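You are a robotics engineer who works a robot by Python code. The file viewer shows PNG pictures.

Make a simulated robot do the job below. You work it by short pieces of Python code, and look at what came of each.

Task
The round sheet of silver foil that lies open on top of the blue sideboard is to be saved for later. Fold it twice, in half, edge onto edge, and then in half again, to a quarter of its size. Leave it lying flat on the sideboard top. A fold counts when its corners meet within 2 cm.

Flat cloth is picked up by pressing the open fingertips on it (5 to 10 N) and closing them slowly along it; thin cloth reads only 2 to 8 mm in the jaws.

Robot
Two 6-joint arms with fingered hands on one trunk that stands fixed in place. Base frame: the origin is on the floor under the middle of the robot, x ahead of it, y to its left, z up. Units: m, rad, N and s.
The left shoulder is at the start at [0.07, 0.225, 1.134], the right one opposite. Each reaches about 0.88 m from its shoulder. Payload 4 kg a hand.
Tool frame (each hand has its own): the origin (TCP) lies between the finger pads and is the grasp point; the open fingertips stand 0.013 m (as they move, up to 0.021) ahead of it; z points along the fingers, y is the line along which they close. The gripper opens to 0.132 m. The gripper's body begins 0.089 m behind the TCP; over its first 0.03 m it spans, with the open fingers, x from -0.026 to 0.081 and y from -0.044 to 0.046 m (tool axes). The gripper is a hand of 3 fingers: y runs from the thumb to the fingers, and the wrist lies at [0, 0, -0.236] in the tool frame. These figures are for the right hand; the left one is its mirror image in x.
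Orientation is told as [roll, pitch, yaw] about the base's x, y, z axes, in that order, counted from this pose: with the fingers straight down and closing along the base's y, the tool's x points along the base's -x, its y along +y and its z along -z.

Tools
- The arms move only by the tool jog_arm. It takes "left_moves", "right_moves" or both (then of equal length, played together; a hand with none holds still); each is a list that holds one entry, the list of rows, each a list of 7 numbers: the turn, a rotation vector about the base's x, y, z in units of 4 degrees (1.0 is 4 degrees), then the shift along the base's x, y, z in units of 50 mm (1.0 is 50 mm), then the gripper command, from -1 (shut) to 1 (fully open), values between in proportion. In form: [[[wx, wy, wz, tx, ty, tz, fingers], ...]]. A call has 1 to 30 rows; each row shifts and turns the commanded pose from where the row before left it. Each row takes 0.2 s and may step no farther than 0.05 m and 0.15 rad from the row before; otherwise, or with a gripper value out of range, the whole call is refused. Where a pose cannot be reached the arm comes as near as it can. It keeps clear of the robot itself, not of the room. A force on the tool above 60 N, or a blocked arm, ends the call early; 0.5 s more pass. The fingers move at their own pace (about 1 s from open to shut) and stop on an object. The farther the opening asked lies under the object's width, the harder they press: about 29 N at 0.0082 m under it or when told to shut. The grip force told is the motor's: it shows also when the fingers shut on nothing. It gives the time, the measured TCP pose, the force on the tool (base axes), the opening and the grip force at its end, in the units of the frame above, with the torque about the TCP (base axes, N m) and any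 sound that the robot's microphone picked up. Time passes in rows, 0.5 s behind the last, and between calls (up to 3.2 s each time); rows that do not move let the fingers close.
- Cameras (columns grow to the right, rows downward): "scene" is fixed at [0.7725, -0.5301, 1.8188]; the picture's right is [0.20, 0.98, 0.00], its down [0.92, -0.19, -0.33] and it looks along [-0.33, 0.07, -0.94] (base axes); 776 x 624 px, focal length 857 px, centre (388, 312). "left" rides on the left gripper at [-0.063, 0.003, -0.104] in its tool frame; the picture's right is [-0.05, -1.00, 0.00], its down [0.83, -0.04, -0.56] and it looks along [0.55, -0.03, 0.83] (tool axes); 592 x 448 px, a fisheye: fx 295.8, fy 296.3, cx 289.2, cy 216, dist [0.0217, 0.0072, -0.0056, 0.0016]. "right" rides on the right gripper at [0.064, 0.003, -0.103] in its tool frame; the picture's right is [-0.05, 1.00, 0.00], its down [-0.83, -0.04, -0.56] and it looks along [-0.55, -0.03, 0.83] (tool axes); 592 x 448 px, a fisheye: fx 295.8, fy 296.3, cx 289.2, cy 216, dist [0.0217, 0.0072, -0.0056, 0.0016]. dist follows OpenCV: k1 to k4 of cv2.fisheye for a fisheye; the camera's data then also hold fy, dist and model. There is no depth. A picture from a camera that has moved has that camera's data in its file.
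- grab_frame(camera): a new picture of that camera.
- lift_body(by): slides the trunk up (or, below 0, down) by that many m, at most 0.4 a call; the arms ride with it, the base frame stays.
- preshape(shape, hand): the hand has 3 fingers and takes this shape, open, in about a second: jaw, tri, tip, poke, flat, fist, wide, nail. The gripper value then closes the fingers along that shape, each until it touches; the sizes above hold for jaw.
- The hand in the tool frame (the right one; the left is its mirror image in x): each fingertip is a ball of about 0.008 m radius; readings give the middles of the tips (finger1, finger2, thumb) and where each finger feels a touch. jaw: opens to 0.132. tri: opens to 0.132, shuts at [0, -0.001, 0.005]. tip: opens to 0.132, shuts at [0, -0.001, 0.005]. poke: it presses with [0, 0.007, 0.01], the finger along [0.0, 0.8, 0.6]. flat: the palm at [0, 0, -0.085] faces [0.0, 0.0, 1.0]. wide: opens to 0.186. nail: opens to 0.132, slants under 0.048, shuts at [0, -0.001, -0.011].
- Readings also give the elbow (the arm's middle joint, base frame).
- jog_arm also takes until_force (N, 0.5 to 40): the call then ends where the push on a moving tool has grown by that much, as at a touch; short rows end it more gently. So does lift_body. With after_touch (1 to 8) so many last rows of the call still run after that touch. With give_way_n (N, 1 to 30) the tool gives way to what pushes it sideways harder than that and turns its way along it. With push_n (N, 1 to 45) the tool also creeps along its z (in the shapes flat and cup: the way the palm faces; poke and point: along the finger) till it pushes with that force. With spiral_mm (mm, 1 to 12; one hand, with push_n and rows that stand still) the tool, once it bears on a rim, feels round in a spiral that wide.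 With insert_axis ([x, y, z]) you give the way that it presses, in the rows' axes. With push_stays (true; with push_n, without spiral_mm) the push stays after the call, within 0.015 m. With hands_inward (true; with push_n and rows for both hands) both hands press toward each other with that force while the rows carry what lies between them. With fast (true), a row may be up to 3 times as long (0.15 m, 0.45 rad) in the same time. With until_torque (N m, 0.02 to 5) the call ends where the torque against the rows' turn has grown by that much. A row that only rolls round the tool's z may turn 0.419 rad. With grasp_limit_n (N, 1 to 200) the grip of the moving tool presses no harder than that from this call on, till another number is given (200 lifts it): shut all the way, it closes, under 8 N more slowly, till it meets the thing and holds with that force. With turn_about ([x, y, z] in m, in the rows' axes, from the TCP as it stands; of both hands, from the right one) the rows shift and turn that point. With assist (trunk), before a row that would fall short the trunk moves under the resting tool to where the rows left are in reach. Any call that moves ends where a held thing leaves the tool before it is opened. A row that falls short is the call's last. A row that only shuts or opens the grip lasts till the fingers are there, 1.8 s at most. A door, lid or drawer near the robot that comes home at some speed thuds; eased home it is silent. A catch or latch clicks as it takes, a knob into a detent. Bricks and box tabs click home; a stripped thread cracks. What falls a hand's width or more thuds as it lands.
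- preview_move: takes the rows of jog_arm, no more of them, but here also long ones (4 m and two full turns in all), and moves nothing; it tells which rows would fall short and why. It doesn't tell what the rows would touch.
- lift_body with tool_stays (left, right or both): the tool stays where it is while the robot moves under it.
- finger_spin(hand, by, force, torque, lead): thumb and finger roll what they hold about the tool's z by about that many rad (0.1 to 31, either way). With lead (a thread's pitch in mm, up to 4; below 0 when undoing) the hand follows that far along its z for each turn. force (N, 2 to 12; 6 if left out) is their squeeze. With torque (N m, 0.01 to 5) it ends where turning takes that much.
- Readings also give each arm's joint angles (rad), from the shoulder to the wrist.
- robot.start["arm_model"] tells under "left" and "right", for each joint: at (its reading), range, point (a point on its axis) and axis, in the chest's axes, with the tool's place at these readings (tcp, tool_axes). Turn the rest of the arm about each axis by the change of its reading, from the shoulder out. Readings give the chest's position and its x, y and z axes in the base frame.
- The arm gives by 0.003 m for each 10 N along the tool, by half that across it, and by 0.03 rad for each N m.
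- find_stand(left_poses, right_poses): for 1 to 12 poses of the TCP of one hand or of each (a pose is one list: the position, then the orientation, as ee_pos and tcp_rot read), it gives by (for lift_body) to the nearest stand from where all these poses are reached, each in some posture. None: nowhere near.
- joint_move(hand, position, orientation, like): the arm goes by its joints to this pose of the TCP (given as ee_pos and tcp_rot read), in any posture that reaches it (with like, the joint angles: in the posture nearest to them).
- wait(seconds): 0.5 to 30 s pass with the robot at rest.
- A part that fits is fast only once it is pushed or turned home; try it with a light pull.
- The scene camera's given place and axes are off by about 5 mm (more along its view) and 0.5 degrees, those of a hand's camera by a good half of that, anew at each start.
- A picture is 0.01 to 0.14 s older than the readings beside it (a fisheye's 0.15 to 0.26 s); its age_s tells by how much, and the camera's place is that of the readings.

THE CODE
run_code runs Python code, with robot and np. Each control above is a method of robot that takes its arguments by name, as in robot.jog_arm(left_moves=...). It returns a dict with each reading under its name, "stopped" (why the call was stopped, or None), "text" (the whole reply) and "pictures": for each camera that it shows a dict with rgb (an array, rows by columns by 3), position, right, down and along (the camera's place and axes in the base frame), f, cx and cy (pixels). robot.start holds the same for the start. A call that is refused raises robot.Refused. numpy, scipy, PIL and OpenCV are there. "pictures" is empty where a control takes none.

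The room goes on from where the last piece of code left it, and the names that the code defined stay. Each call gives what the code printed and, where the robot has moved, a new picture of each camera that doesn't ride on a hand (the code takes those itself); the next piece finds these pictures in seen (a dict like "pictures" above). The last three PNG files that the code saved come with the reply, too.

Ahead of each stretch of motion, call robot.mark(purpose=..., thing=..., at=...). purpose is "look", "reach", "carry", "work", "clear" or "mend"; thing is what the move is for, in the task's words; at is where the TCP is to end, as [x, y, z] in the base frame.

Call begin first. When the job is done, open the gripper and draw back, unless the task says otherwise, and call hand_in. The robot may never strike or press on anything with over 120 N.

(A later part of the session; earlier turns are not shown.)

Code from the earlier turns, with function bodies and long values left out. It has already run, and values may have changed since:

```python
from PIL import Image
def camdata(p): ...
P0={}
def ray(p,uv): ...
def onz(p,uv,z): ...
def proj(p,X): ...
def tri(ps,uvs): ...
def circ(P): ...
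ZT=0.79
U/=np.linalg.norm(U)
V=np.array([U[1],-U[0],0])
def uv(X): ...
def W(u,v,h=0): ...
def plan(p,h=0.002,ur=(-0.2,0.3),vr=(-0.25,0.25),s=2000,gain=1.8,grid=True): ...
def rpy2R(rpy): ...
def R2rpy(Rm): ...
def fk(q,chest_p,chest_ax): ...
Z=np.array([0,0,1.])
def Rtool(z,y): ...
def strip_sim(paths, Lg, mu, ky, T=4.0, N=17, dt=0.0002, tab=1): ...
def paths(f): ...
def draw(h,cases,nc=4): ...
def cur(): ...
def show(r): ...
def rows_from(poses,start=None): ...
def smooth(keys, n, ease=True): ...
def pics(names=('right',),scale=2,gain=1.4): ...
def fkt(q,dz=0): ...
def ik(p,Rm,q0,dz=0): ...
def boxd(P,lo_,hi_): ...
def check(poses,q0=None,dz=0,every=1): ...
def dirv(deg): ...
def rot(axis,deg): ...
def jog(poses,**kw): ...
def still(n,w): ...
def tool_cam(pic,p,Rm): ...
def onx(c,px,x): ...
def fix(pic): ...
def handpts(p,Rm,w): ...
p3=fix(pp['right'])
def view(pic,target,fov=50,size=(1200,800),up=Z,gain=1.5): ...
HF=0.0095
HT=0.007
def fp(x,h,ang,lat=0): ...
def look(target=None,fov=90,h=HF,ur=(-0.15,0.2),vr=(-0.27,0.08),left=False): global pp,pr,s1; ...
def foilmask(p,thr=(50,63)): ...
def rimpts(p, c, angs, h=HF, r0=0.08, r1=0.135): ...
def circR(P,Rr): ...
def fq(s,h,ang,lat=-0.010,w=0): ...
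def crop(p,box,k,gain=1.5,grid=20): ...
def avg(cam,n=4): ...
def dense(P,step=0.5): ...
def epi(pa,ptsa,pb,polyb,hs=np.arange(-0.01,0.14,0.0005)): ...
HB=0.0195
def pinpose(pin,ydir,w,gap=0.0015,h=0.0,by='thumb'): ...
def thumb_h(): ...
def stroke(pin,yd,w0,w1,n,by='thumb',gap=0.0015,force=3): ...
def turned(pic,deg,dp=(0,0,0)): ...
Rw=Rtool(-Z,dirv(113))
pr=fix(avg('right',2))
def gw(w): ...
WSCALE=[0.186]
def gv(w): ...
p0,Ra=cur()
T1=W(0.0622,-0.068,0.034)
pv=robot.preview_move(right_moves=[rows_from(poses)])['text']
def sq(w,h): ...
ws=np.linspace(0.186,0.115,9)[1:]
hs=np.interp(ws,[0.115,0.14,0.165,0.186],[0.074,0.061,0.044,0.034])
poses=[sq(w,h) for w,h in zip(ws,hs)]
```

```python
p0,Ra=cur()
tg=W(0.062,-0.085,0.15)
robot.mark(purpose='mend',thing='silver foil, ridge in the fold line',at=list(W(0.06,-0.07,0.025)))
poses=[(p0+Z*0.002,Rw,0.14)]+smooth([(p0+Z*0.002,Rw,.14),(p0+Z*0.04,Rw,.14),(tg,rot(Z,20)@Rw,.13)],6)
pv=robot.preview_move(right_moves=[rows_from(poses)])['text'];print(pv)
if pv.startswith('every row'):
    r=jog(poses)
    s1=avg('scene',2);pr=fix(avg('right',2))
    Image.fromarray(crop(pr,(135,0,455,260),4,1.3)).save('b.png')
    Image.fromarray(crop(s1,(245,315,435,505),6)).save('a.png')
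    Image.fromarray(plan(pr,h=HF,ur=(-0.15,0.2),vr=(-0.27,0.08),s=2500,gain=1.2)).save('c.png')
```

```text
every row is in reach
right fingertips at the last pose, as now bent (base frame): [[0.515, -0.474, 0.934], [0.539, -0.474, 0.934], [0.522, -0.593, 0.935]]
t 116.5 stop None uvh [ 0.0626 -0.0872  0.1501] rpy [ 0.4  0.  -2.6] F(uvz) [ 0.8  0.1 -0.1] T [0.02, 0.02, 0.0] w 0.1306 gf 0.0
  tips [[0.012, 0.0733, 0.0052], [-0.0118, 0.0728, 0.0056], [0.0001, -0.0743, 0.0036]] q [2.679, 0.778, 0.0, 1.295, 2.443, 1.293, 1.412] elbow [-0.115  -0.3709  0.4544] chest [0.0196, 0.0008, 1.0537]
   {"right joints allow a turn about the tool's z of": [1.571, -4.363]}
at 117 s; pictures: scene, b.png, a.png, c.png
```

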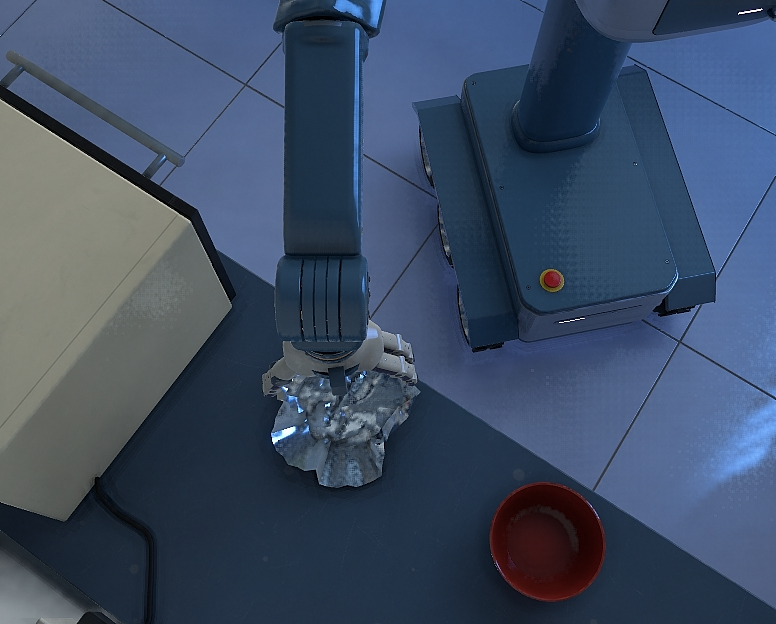

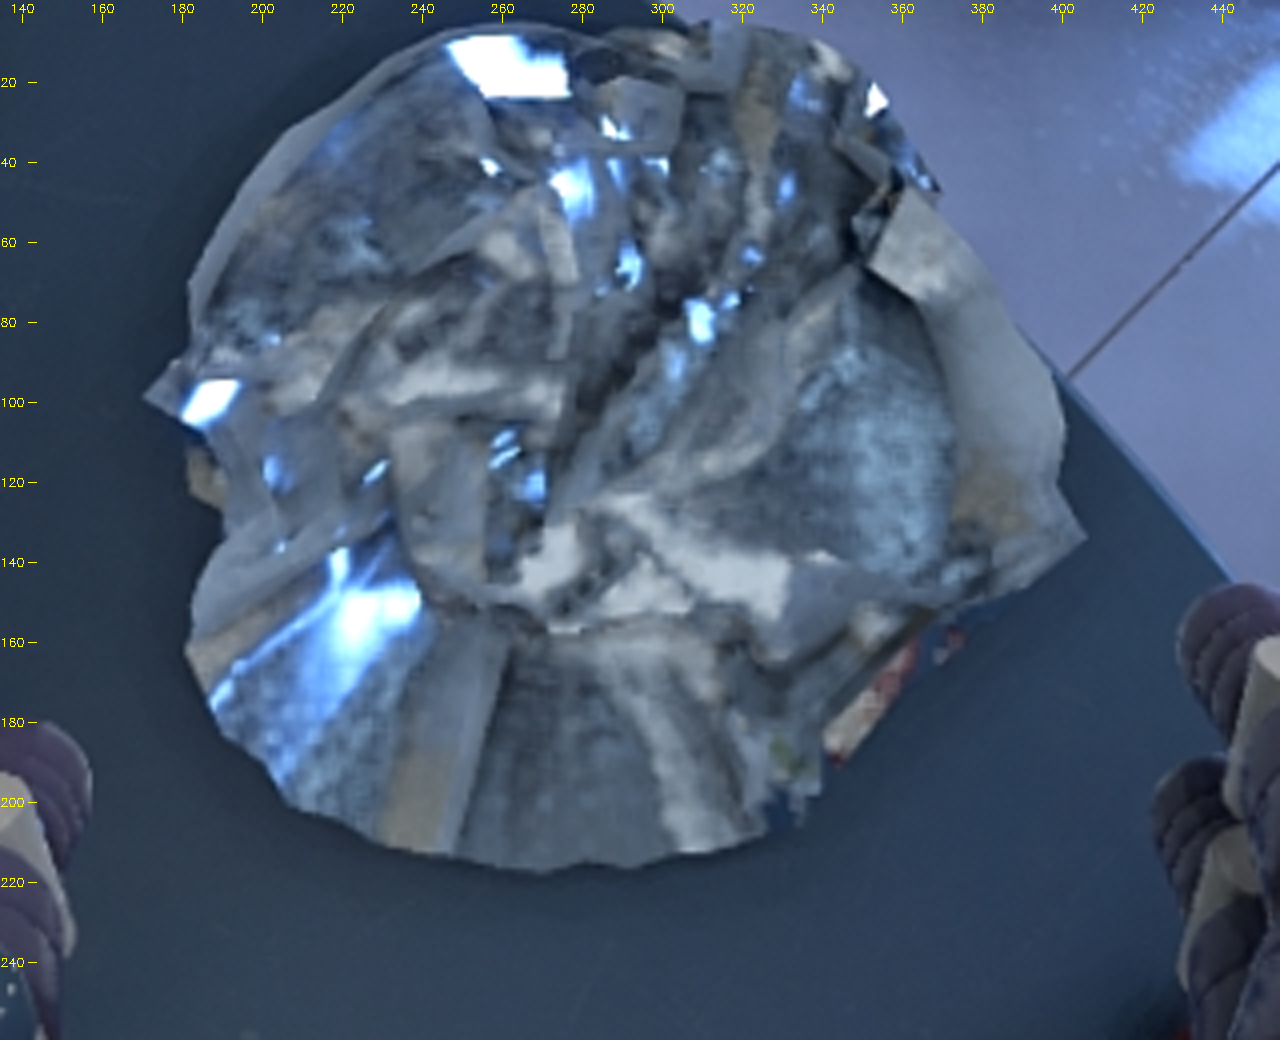

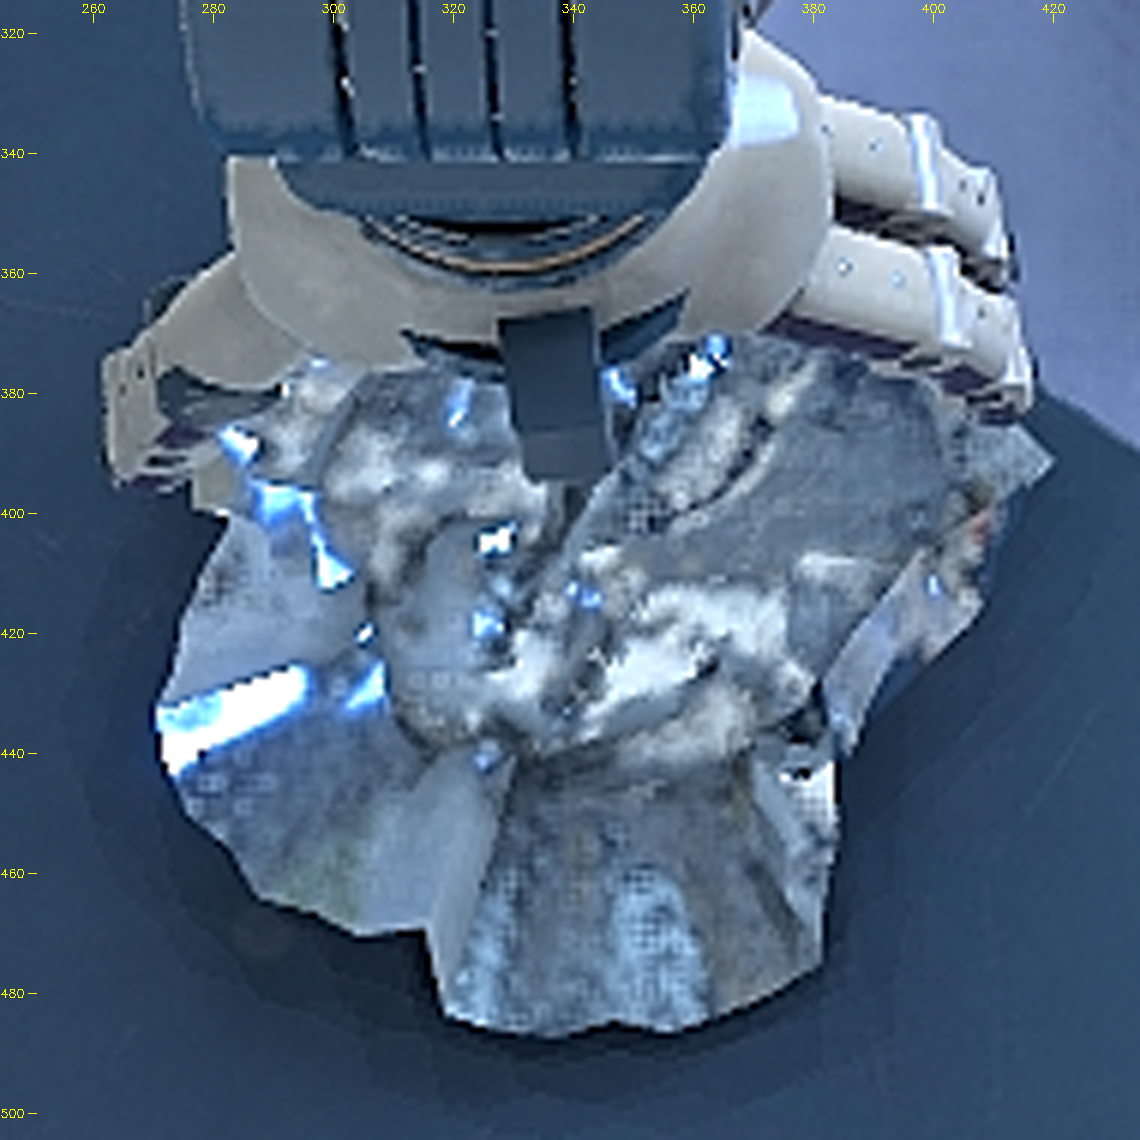

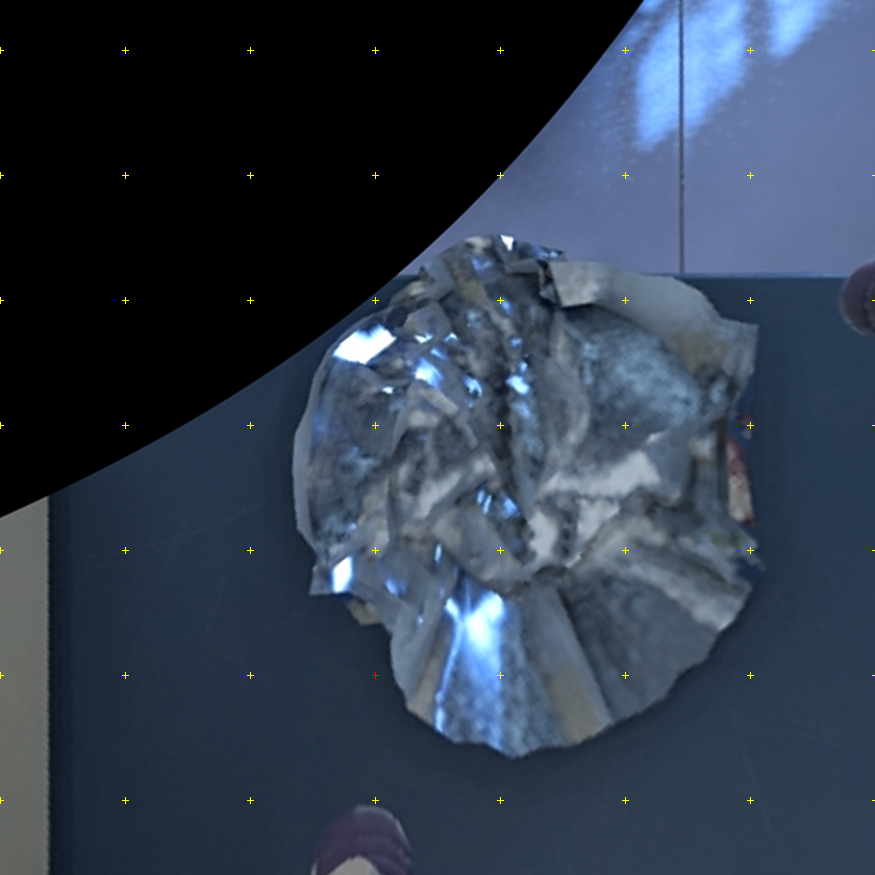

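```python
def tipz(w,which):
    y=w/2+0.009
    if which=='f': return min(0.005,-0.09+np.sqrt(0.1025**2-max(0,y-0.035)**2))
    return min(0.0036,-0.09+np.sqrt(0.1035**2-max(0,y-0.03)**2))
def pinpose(pin,ydir,w,gap=0.004,h=0.0,by='thumb'):
    o=w/2+0.009;zf,zt=tipz(w,'f'),tipz(w,'t')
    if by=='thumb':
        tau=np.arcsin(np.clip((gap+zf-zt)/(2*o),-0.12,0.12));tip=np.array([0,-o,zt])
    else:
        tau=-np.arcsin(np.clip((gap+zt-zf)/(2*o),-0.12,0.12));tip=np.array([0,o,zf])
    Rm=Rtool(-Z*np.cos(tau)+ydir*np.sin(tau),ydir*np.cos(tau)+Z*np.sin(tau))
    return (W(pin[0],pin[1],HB+h)-Rm@tip,Rm,w)
yd=dirv(196);pin=(0.056,-0.098)
p0,Ra=cur()
pa=pinpose(pin,yd,0.012,h=0.003,by='f')
poses=smooth([(p0,Ra,.13),(pa[0]+Z*0.085,rot(Z,-12)@pa[1],.02),(pa[0]+Z*0.04,pa[1],.012),pa],14)
pv=robot.preview_move(right_moves=[rows_from(poses)])['text'];print(pv)
if pv.startswith('every row'):
    r=jog(poses)
    r=robot.jog_arm(right_moves=[still(4,.012)],push_n=2.5);show(r);print(thumb_h())
    p0,Ra=cur()
    r=jog(smooth([(p0,Ra,.012),(p0+V*0.025,Ra,.012)],4),push_n=2.5)
    pin=(0.056,-0.073)
    r=stroke(pin,yd,0.012,0.115,12,by='f',gap=0.004,force=2.5)
    look()
```

```text
every row is in reach
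right fingertips at the last pose, as now bent (base frame): [[0.456, -0.511, 0.807], [0.468, -0.49, 0.807], [0.59, -0.572, 0.822]]
t 119.8 stop None uvh [ 0.0598 -0.0809  0.0277] rpy [-4.8 -0.1 60.8] F(uvz) [ 0.1  0.3 -0.5] T [0.01, 0.04, 0.04] w 0.0119 gf 6.2
  tips [[0.0121, 0.0111, 0.0048], [-0.0126, 0.0133, 0.0047], [-0.0008, -0.0156, 0.0038]] q [2.562, 0.909, 0.0, 1.473, 2.243, 0.955, 0.438] elbow [-0.1329 -0.3461  0.4155] chest [0.0195, 0.0008, 1.0537]
   {"right joints allow a turn about the tool's z of": [2.618, -3.316]}
t 120.9 stop None uvh [ 0.0581 -0.0815  0.0259] rpy [-4.8 -0.1 60.8] F(uvz) [-0.7 -1.4  0.4] T [0.01, 0.01, 0.01] w 0.0087 gf 0.7
  tips [[0.0113, 0.0102, 0.0053], [-0.0119, 0.0104, 0.0048], [-0.0004, -0.0131, 0.0039]] q [2.557, 0.911, 0.0, 1.475, 2.241, 0.948, 0.442] elbow [-0.1279 -0.3459  0.4127] chest [0.0195, 0.001, 1.0537]
   {'left_mean force': [-0.25, 0.33, 0.17], 'right_mean force': [0.09, 0.07, 0.09], "right joints allow a turn about the tool's z of": [2.618, -3.316]}
[array([ 0.0445, -0.0877,  0.0198]), array([ 0.0667, -0.0944,  0.0203]), array([ 0.0622, -0.0688,  0.0231])]
t 122.0 stop stopped in row 3 (right hand): the held thing left the tool; the commanded pose is now the measured one uvh [ 0.0584 -0.0753  0.025 ] rpy [-5.  -0.2 61. ] F(uvz) [0.8 0.3 1.9] T [-0.03, 0.0, -0.01] w 0.0125 gf 0.0
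  tips [[0.0117, 0.0142, 0.0046], [-0.0122, 0.0137, 0.0041], [-0.0003, -0.0151, 0.0041]] q [2.525, 0.888, 0.0, 1.435, 2.286, 0.942, 0.401] elbow [-0.1254 -0.3459  0.4147] chest [0.0191, 0.001, 1.0537]
   {"right joints allow a turn about the tool's z of": [2.618, -3.316], 'stopped in row 3 (right hand)': 'the held thing left the tool; the commanded pose is now the measured one'}
t 125.3 stop None uvh [ 0.0727 -0.0252  0.0242] rpy [-1.1 -0.2 61. ] F(uvz) [-0.9 -0.2  0.9] T [0.05, 0.1, 0.0] w 0.1164 gf 0.1
  tips [[0.0116, 0.0659, 0.0056], [-0.0118, 0.0681, 0.0045], [-0.0002, -0.0667, 0.0037]] q [2.22, 0.721, 0.0, 1.018, 2.693, 1.079, 0.106] elbow [-0.0433 -0.3244  0.3861] chest [0.0195, 0.001, 1.0537]
   {"right joints allow a turn about the tool's z of": [2.793, -2.967]}
[array([ 0.0431, -0.0851,  0.0173]), array([ 0.0649, -0.0938,  0.0185]), array([0.0917, 0.0388, 0.0218])]
at 126 s; pictures: scene, right.png, a.png
```

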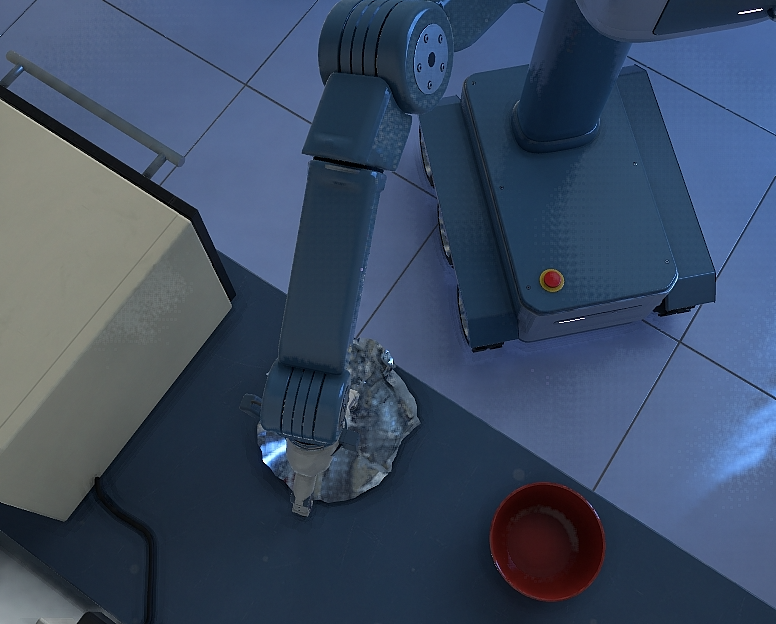

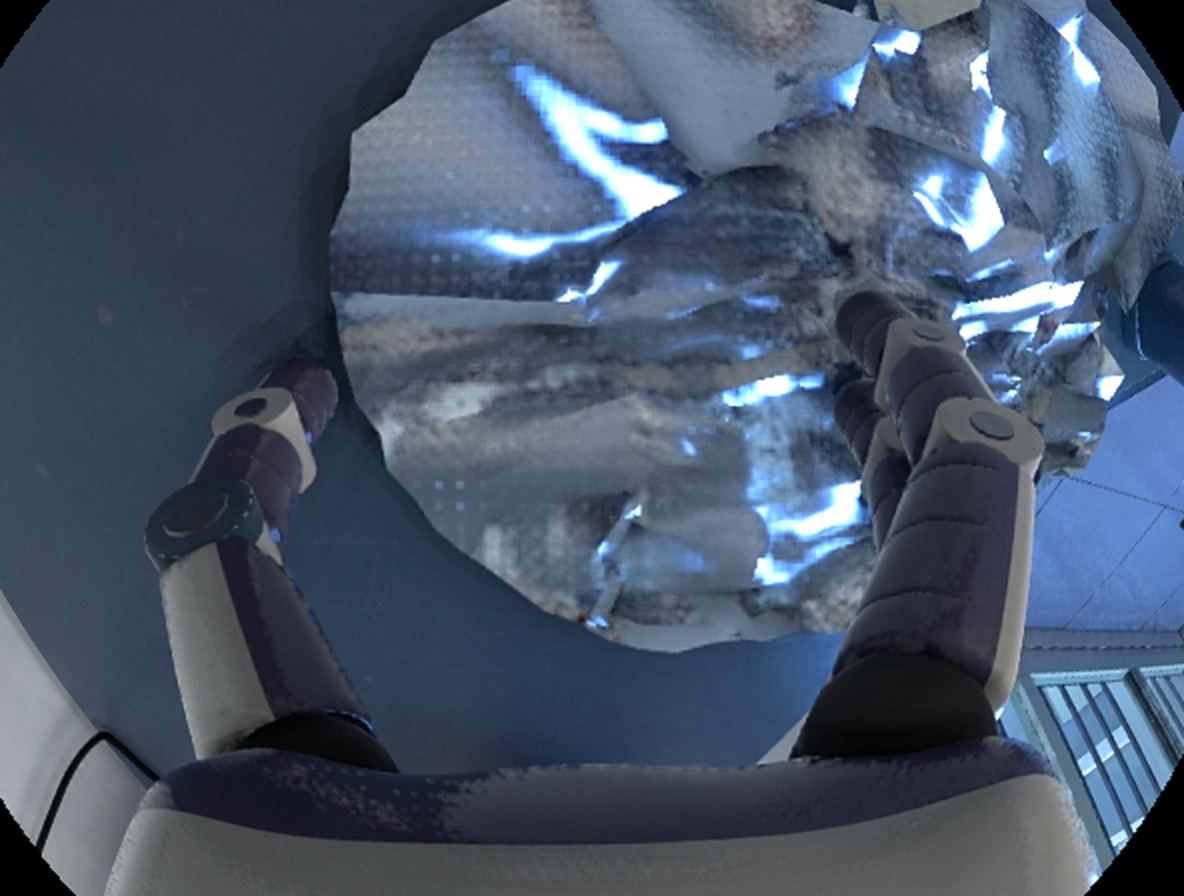

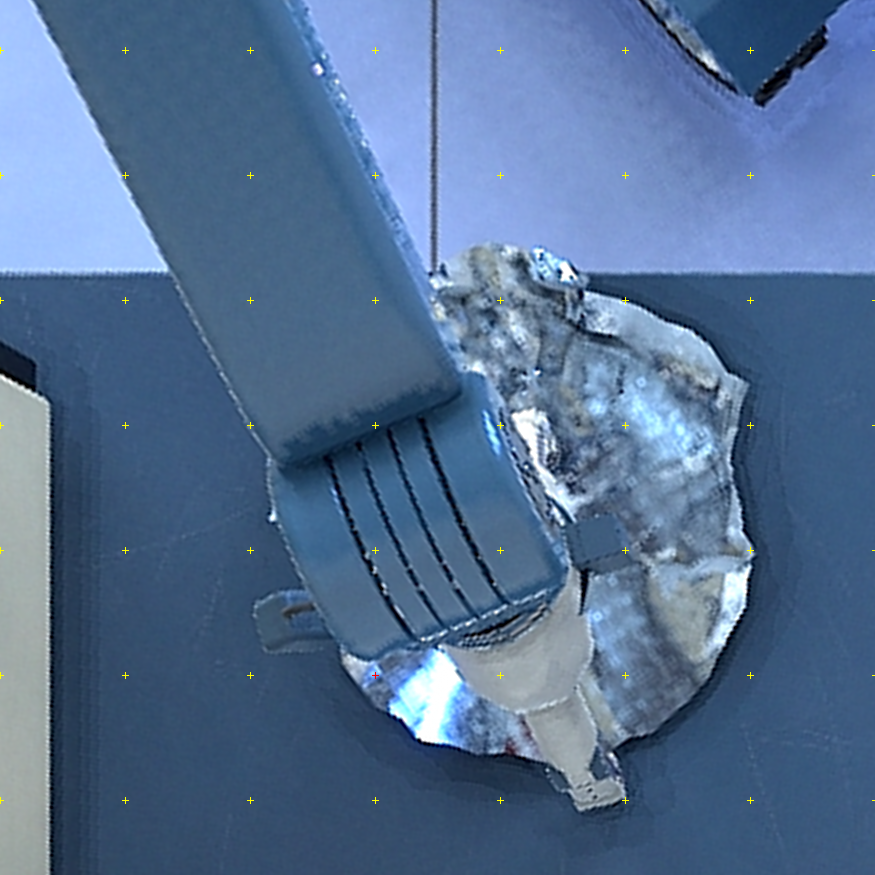

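```python
p0,Ra=cur()
tg=W(0.066,-0.085,0.16)
Rl=Rtool(-Z,dirv(140))
poses=smooth([(p0,Ra,.115),(p0+Z*0.04-V*0.004,rot(Z,-2)@Ra,.115),(tg,Rl,.13)],11)
pv=robot.preview_move(right_moves=[rows_from(poses)])['text'];print(pv)
def survey(box_s=(235,305,445,515),box_h=(110,0,450,290)):
    global s1,pr
    s1=avg('scene',2);pr=fix(avg('right',2))
    Image.fromarray(crop(s1,box_s,5)).save('a.png')
    Image.fromarray(crop(pr,box_h,4,1.3)).save('b.png')
    Image.fromarray(np.hstack([plan(s1,h=HF,ur=(-0.1,0.24),vr=(-0.24,0.1),s=2300,gain=1.6),plan(pr,h=HF,ur=(-0.1,0.24),vr=(-0.24,0.1),s=2300,gain=1.2)])).save('c.png')
if pv.startswith('every row'):
    r=jog(poses+[poses[-1]]);survey()
```

```text
every row is in reach
right fingertips at the last pose, as now bent (base frame): [[0.512, -0.465, 0.945], [0.535, -0.462, 0.945], [0.534, -0.595, 0.946]]
t 128.6 stop None uvh [ 0.0683 -0.084   0.1594] rpy [-0.2  0.   4.3] F(uvz) [-0.3 -0.4 -0.5] T [-0.02, -0.01, 0.0] w 0.1298 gf 0.1
  tips [[0.012, 0.0726, 0.0058], [-0.012, 0.0729, 0.0049], [-0.0008, -0.0734, 0.0038]] q [2.669, 0.749, 0.0, 1.269, 2.468, 1.307, 1.285] elbow [-0.1079 -0.3696  0.4581] chest [0.0196, 0.0009, 1.0537]
   {"right joints allow a turn about the tool's z of": [1.745, -4.189]}
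at 129 s; pictures: scene, a.png, b.png, c.png
```

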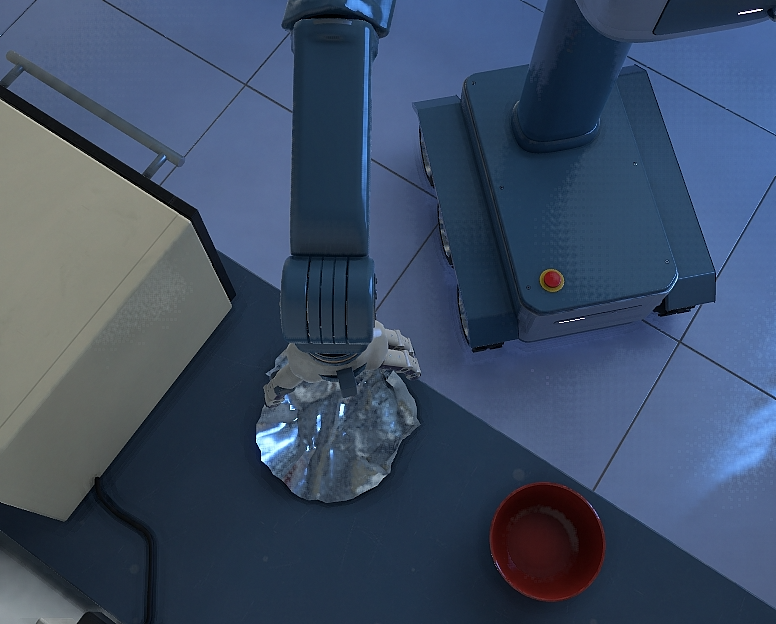

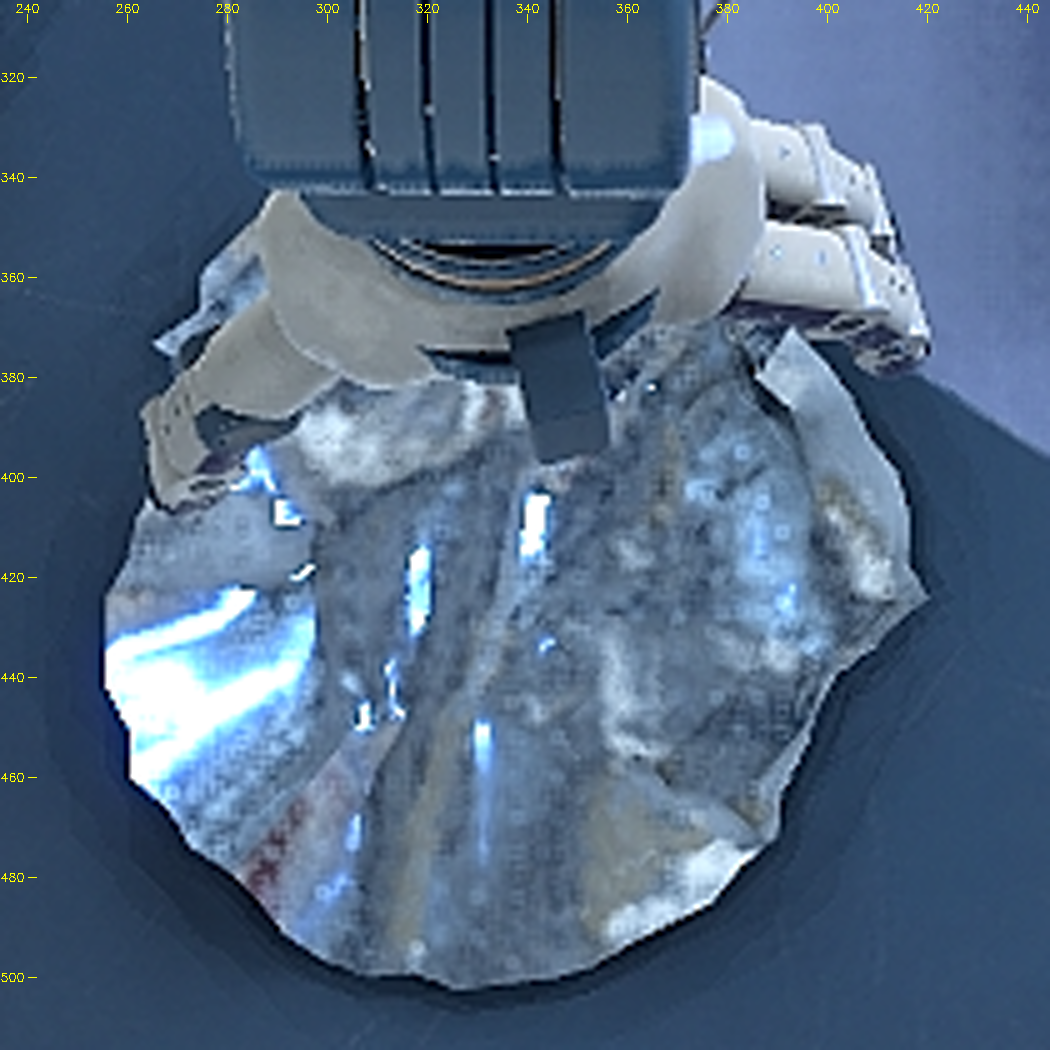

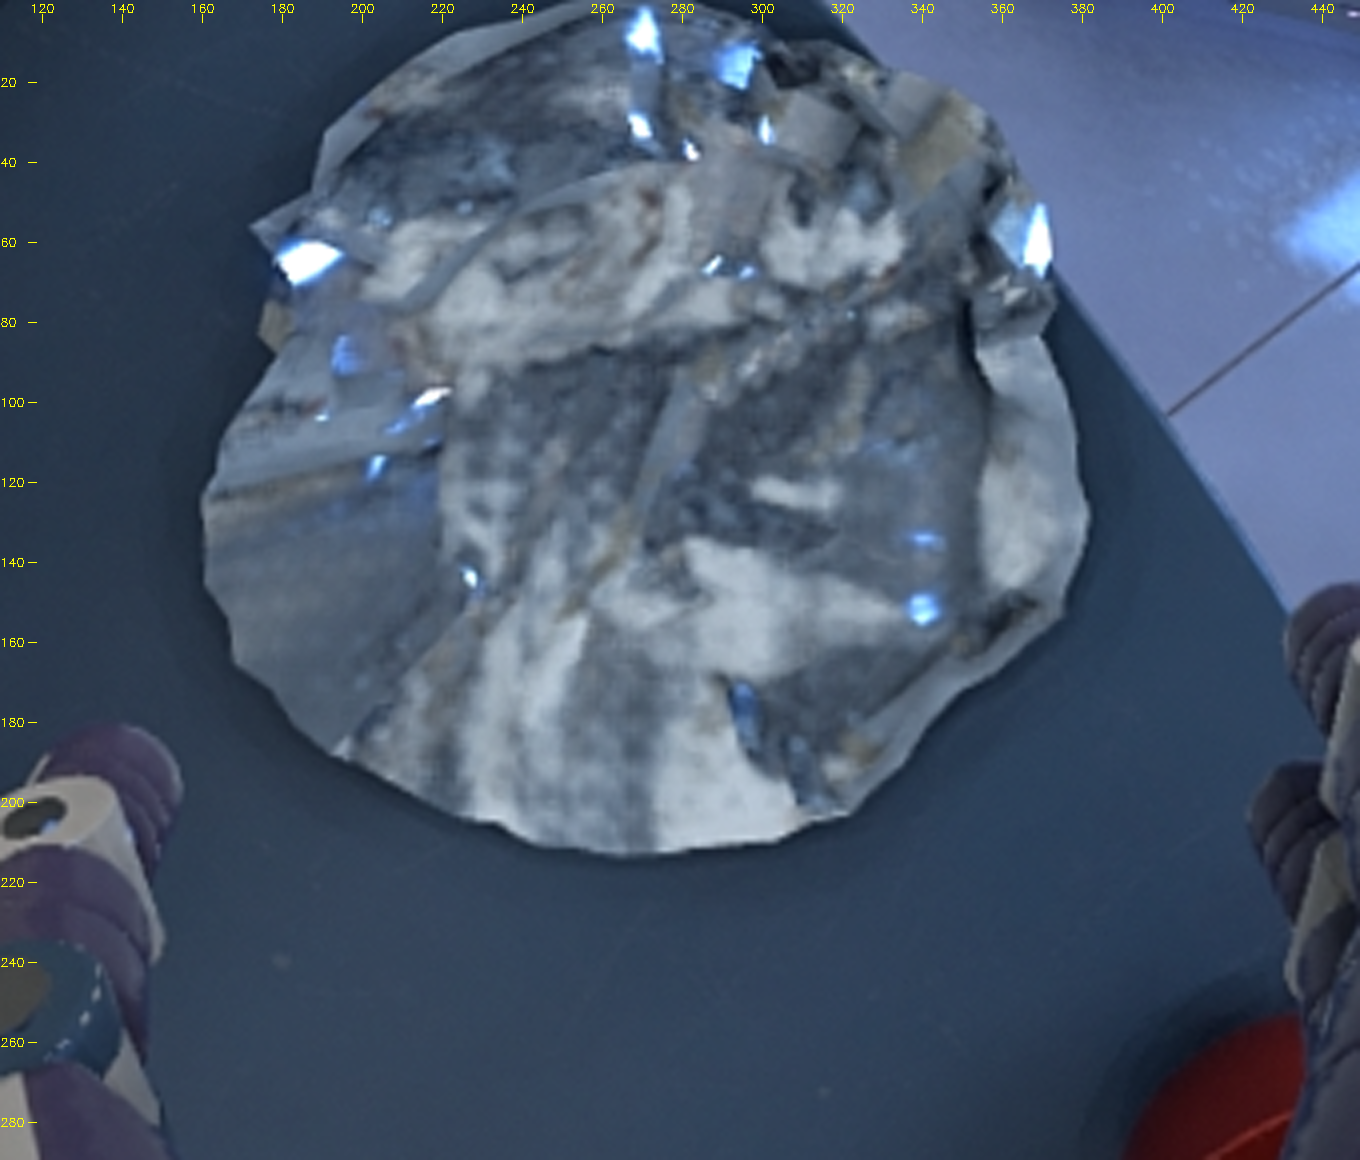

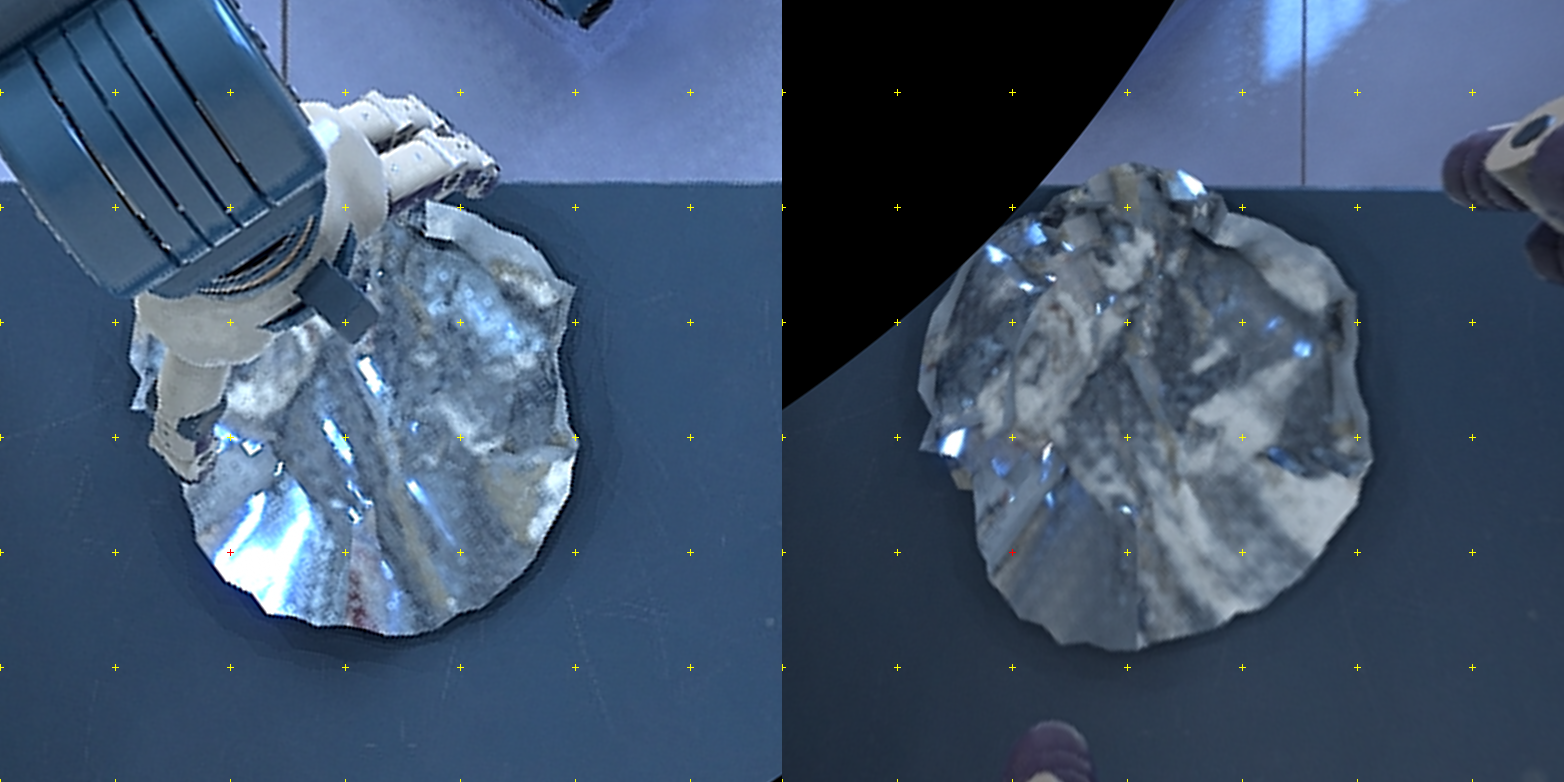

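```python
X,e=tri([P0['right'],p3],[(648/2,305/2),(987/2,341/2)]);print('knob',uv(X),e)
for px in [(345/2,52/2),(850/2,512/2),(626/2,237/2)]:
    d=ray(P0['right'],px)[0];o=np.array(P0['right']['position']);t=(uv(X)[0,1]-uv(o)[0,1])/(d@V);print(uv(o+d*t))
X,e=tri([P0['right'],p3],[(627/2,327/2),(948/2,365/2)]);print('knob foot',uv(X),e)
VE=-0.165
def twotip(A,B,w=None):
    # pose with the thumb's ball at A and the fingers' balls (their middle) at B; hand stays on the upper side
    d=np.linalg.norm(B-A);o=d/2
    for _ in range(5):
        w=2*o-0.018;dz=tipz(w,'f')-tipz(w,'t');o=np.sqrt(d*d-dz*dz)/2
    w=2*o-0.018;yy=(B-A)/d;zz=-Z-yy*(-Z@yy);zz/=np.linalg.norm(zz);e=np.arcsin(dz/d)
    Rm=Rtool(zz*np.cos(e)+yy*np.sin(e),yy*np.cos(e)-zz*np.sin(e))
    return (A-Rm@np.array([0,-o,tipz(w,'t')]),Rm,w)
def edgepath(uc,inner='thumb',pin=0.09,rr=0.075,angs=np.linspace(0,85,6)):
    out=[]
    for a in np.radians(angs):
        I=W(uc,VE+pin,HB);O=W(uc,VE-rr*np.cos(a)-0.011*np.sin(a),HT-rr*np.sin(a)+0.0125*np.cos(a))
        out.append(twotip(I,O) if inner=='thumb' else twotip(O,I))
    return out
for dz in [0.0,-0.08]:
  for uc in [0.03,0.1,0.16]:
    for inner,q7 in [('thumb',0.6),('f',-2.5)]:
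        q=np.array([2.5,0.85,0,1.5,2.3,1.0,q7]);o=[]
        for p,Rm,w in edgepath(uc,inner)[::1]+edgepath(uc,inner,rr=0.115,angs=[82]):
            q,ep,er=ik(p,Rm,q,dz);o.append(f"{q[0]:.1f},{q[1]:.1f},{q[4]:.1f},{q[5]:.1f},{q[6]:.1f}{'!' if ep>0.002 else ''}")
        print(dz,uc,inner,' | '.join(o[::2]))
```

```text
knob [[ 0.1112 -0.1792 -0.1232]] [array([0.2, 0.9]), array([ 0.7, -1.7])]
[[-0.136  -0.1792 -0.1185]]
[[ 0.3481 -0.1792 -0.1127]]
[[ 0.1089 -0.1792 -0.3327]]
knob foot [[ 0.1118 -0.1594 -0.1201]] [array([0.3, 1.4]), array([ 1.1, -2.5])]
0.0 0.03 thumb 2.6,1.1,1.9,0.9,0.9 | 2.7,1.4,1.3,1.0,1.3 | 2.7,1.6,0.7,1.1,1.5 | 2.8,2.1,0.1,1.2,1.4
0.0 0.03 f 2.6,1.2,1.9,0.9,-2.2 | 2.7,1.5,1.2,1.1,-1.8 | 2.7,1.6,0.7,1.1,-1.6 | 2.7,2.1,0.1,1.2,-1.7
0.0 0.1 thumb 2.4,0.8,2.3,0.7,0.9 | 2.4,0.8,1.6,0.6,1.6 | 2.3,0.8,0.8,0.6,2.3 | 2.0,0.6,0.4,0.9,2.9
0.0 0.1 f 2.4,0.8,2.3,0.7,-2.2 | 2.4,0.8,1.5,0.6,-1.5 | 2.3,0.8,0.8,0.7,-0.8 | 2.0,0.6,0.4,1.0,-0.3
0.0 0.16 thumb 2.3,0.5,2.6,0.7,0.8 | 2.3,0.5,1.9,0.4,1.5 | 2.2,0.5,1.0,0.5,2.5 | 2.0,0.3,0.6,0.8,3.0
0.0 0.16 f 2.3,0.6,2.6,0.7,-2.3 | 2.3,0.5,1.8,0.4,-1.6 | 2.2,0.5,0.9,0.5,-0.6 | 2.0,0.3,0.6,0.9,-0.2
-0.08 0.03 thumb 2.9,1.2,1.9,1.2,1.0 | 3.0,1.5,1.4,1.3,1.2! | 2.9,1.6,0.9,1.3,1.5! | 2.7,1.6,0.4,1.3,1.8!
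-0.08 0.03 f 2.9,1.2,1.8,1.2,-2.2 | 3.0,1.5,1.3,1.3,-1.9! | 2.9,1.6,0.9,1.3,-1.7! | 2.6,1.6,0.4,1.3,-1.3!
-0.08 0.1 thumb 2.6,0.8,2.3,0.9,0.9 | 2.6,0.9,1.7,0.8,1.4 | 2.6,0.9,1.1,0.8,1.9 | 2.3,0.8,0.6,1.0,2.5
-0.08 0.1 f 2.6,0.8,2.3,0.9,-2.2 | 2.6,0.9,1.7,0.8,-1.7 | 2.6,0.9,1.1,0.8,-1.2 | 2.3,0.8,0.5,1.0,-0.6
-0.08 0.16 thumb 2.4,0.6,2.6,0.9,0.8 | 2.5,0.6,2.0,0.6,1.3 | 2.4,0.5,1.3,0.6,2.1 | 2.2,0.4,0.7,0.8,2.7
-0.08 0.16 f 2.5,0.6,2.5,0.8,-2.3 | 2.5,0.6,2.0,0.6,-1.8 | 2.4,0.5,1.2,0.6,-1.0 | 2.2,0.4,0.7,0.8,-0.4
at 129 s; pictures: none, as the robot has not moved
```

```python
yd=dirv(106);cc=np.array([0.058,-0.068]);y2=np.array([yd@U,yd@V])
pin=tuple(cc+y2*0.008)
p0,Ra=cur()
pa=pinpose(pin,yd,0.016,h=0.002,by='f')
robot.mark(purpose='mend',thing='silver foil, smooth it flat',at=list(pa[0]))
poses=smooth([(p0,Ra,.13),(pa[0]+Z*0.05,pa[1],.02),pa],11)
pv=robot.preview_move(right_moves=[rows_from(poses)])['text'];print(pv)
if pv.startswith('every row'):
    r=jog(poses)
    r=robot.jog_arm(right_moves=[still(4,.016)],push_n=2.5);show(r);print(thumb_h())
    r=stroke(pin,yd,0.016,0.085,9,by='f',gap=0.004,force=2.5)
    look()
```

```text
every row is in reach
right fingertips at the last pose, as now bent (base frame): [[0.553, -0.485, 0.807], [0.574, -0.497, 0.808], [0.492, -0.619, 0.82]]
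t 131.3 stop None uvh [ 0.0483 -0.0676  0.0284] rpy [ -4.5   0.4 -29.2] F(uvz) [0.2 0.2 0.3] T [-0.05, 0.01, 0.0] w 0.0171 gf 0.0
  tips [[0.0127, 0.0157, 0.0049], [-0.0122, 0.0145, 0.0057], [0.0004, -0.0182, 0.0044]] q [2.407, 0.794, 0.0, 1.29, 2.405, 1.058, 1.888] elbow [-0.0842 -0.3345  0.4116] chest [0.0196, 0.0008, 1.0537]
   {"right joints allow a turn about the tool's z of": [1.047, -4.712]}
t 132.4 stop None uvh [ 0.0487 -0.0676  0.0253] rpy [ -4.3   0.3 -29.1] F(uvz) [-0.  -0.3 -0.5] T [0.03, -0.01, 0.0] w 0.0169 gf 0.1
  tips [[0.0127, 0.0157, 0.0049], [-0.0124, 0.0164, 0.0047], [-0.0003, -0.017, 0.0041]] q [2.405, 0.798, 0.0, 1.293, 2.402, 1.052, 1.888] elbow [-0.0833 -0.3369  0.4099] chest [0.0195, 0.001, 1.0537]
   {'left_mean force': [0.2, -0.13, 0.19], 'right_mean force': [0.11, 0.48, 0.38], "right joints allow a turn about the tool's z of": [1.047, -4.712]}
[array([ 0.0598, -0.0841,  0.0193]), array([ 0.0675, -0.0602,  0.0193]), array([ 0.0322, -0.0625,  0.0225])]
t 135.0 stop None uvh [ 0.0148 -0.0565  0.0257] rpy [ -1.   0. -29.] F(uvz) [0.1 0.1 2.9] T [0.15, -0.08, -0.01] w 0.087 gf 7.4
  tips [[0.0115, 0.0507, 0.0051], [-0.0121, 0.0523, 0.0047], [-0.0008, -0.0491, 0.0037]] q [2.452, 0.913, 0.0, 1.255, 2.37, 1.082, 1.803] elbow [-0.1198 -0.3371  0.3955] chest [0.0194, 0.0012, 1.0537]
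   {"right joints allow a turn about the tool's z of": [1.222, -4.712]}
[array([ 0.0602, -0.0817,  0.0197]), array([ 0.0683, -0.0595,  0.0201]), array([-0.0321, -0.0419,  0.0229])]
at 136 s; pictures: scene, right.png, a.png
```

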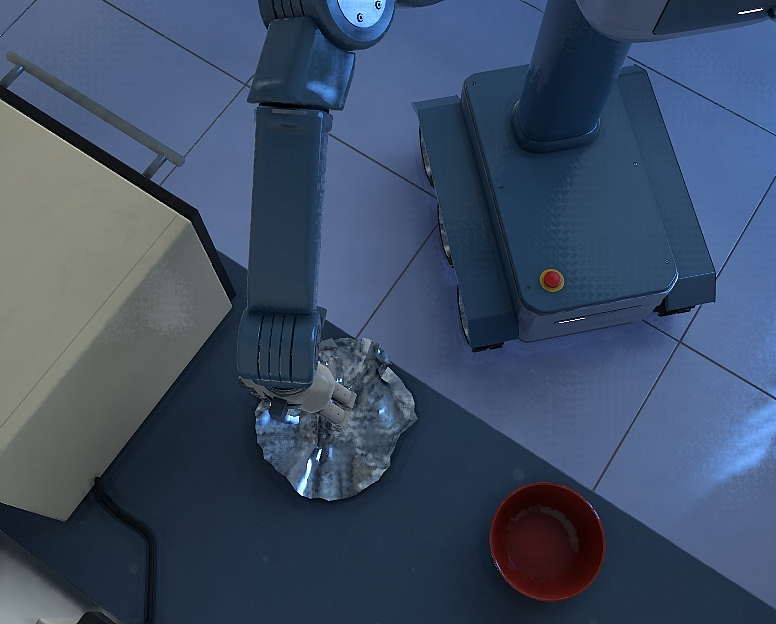

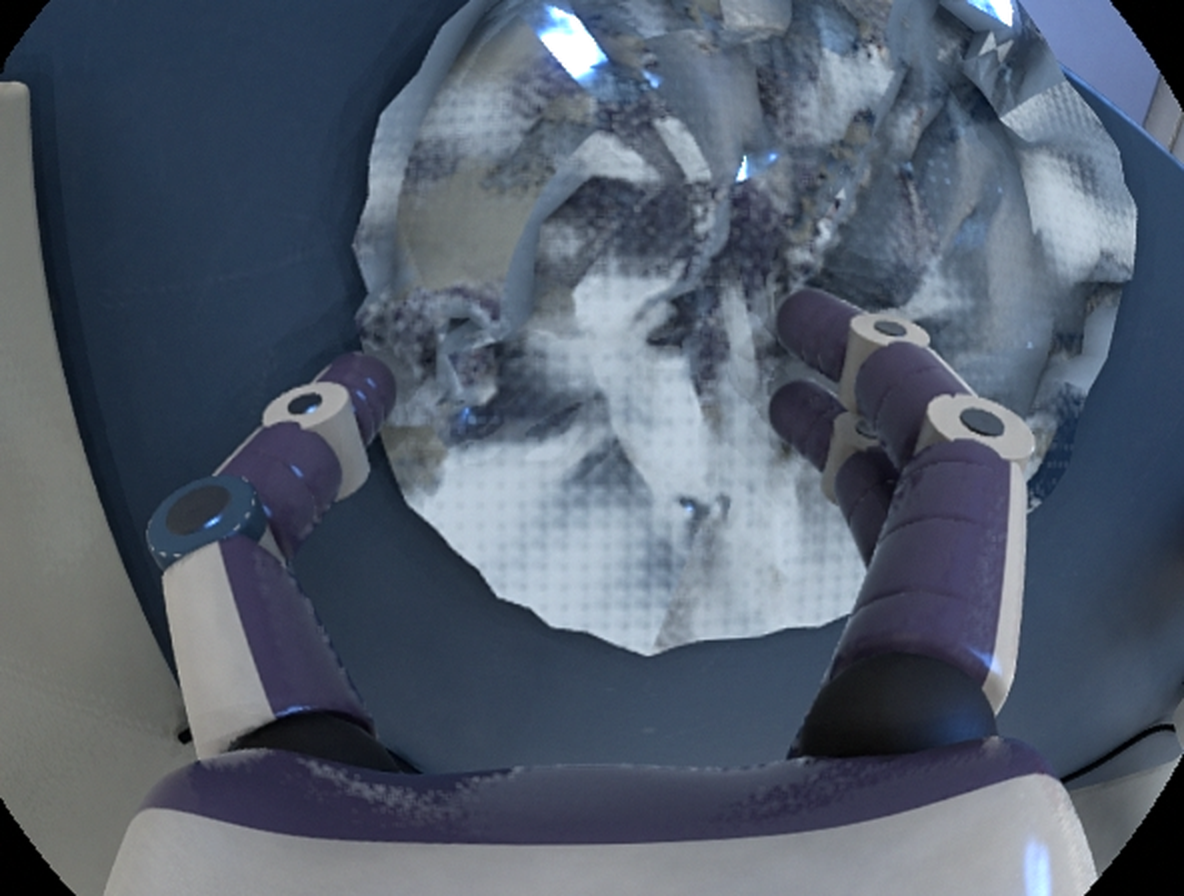

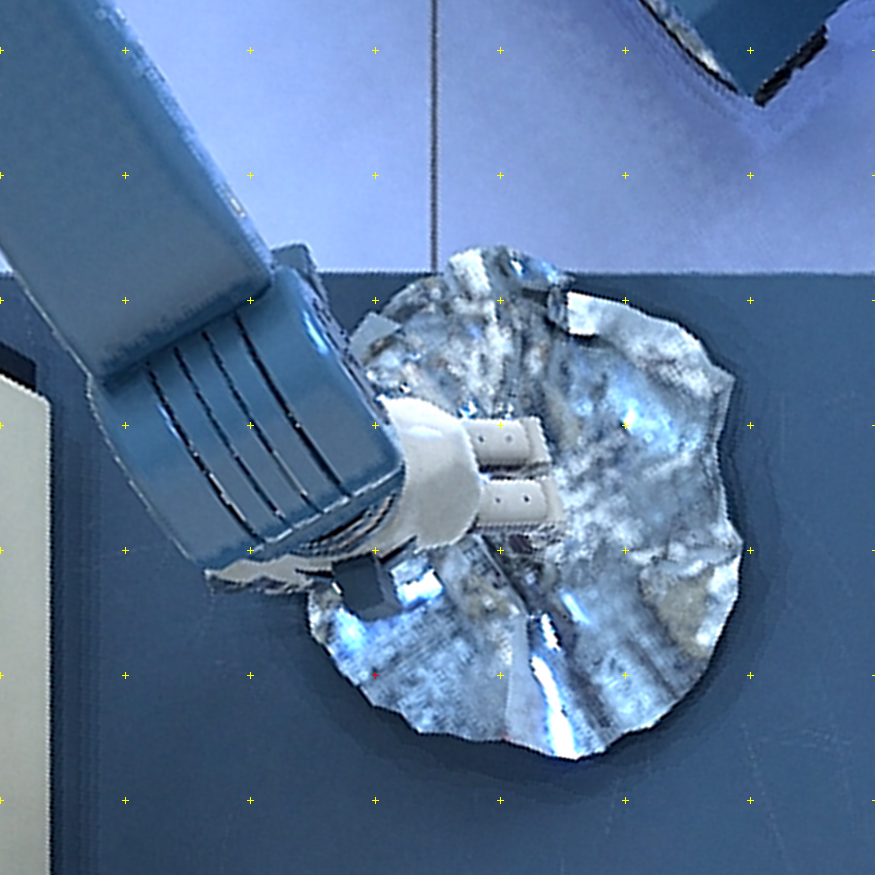

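```python
p0,Ra=cur()
pinT=tuple(np.array(pin)-y2*0.083)
w0=0.065
poses=smooth([(p0,Ra,.085),pinpose(pin,yd,w0,gap=0.003,h=0.001,by='f'),pinpose(pinT,yd,w0,gap=0.004,h=0.0005)],4)
r=jog(poses)
r=robot.jog_arm(right_moves=[still(3,w0)],push_n=2.5);show(r);print(thumb_h())
r=stroke(pinT,yd,w0,0.175,12,gap=0.004,force=2.5)
look()
```

```text
t 137.4 stop None uvh [ 0.0255 -0.0566  0.025 ] rpy [  3.4   0.2 -29.2] F(uvz) [-0.1  0.1  0.8] T [-0.03, -0.01, -0.04] w 0.0493 gf 1.6
  tips [[0.0114, 0.0326, 0.0053], [-0.0122, 0.034, 0.0059], [-0.0004, -0.0307, 0.0032]] q [2.443, 0.922, 0.0, 1.227, 2.464, 1.079, 1.742] elbow [-0.1206 -0.3332  0.3955] chest [0.0196, 0.0011, 1.0537]
   {'right_touch': [None, None, [-0.0026, -0.0328, 0.0131]], "right joints allow a turn about the tool's z of": [1.222, -4.712]}
t 138.2 stop None uvh [ 0.0252 -0.0567  0.0255] rpy [  3.2   0.2 -29.2] F(uvz) [0.2 1.1 2.2] T [-0.11, 0.03, 0.03] w 0.0473 gf 0.3
  tips [[0.0114, 0.0326, 0.0053], [-0.0118, 0.033, 0.0044], [-0.0004, -0.0313, 0.0032]] q [2.445, 0.922, 0.0, 1.23, 2.457, 1.079, 1.745] elbow [-0.1231 -0.336   0.3942] chest [0.0195, 0.0012, 1.0537]
   {'left_mean force': [0.11, -0.08, 0.05], 'right_mean force': [0.76, -0.04, 2.58], 'right_touch': [None, None, [-0.0017, -0.0349, 0.0142]], "right joints allow a turn about the tool's z of": [1.222, -4.712]}
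[array([ 0.0536, -0.0768,  0.022 ]), array([ 0.0604, -0.0546,  0.0229]), array([-0.0045, -0.0477,  0.0206])]
t 141.3 stop None uvh [ 0.0791 -0.0726  0.0104] rpy [  1.3   0.6 -29.2] F(uvz) [ 0.3 -0.4  0. ] T [0.01, 0.0, -0.02] w 0.1757 gf 0.1
  tips [[0.013, 0.0966, -0.0085], [-0.0116, 0.0948, -0.0083], [0.0001, -0.097, -0.0108]] q [2.354, 0.773, 0.0, 1.279, 2.555, 0.991, 1.822] elbow [-0.0748 -0.3348  0.4073] chest [0.0196, 0.0009, 1.0537]
   {"right joints allow a turn about the tool's z of": [1.222, -4.712]}
[array([ 0.1681, -0.1119,  0.0212]), array([ 0.1733, -0.0877,  0.0207]), array([-0.0142, -0.0456,  0.0191])]
at 141 s; pictures: scene, right.png, a.png
```

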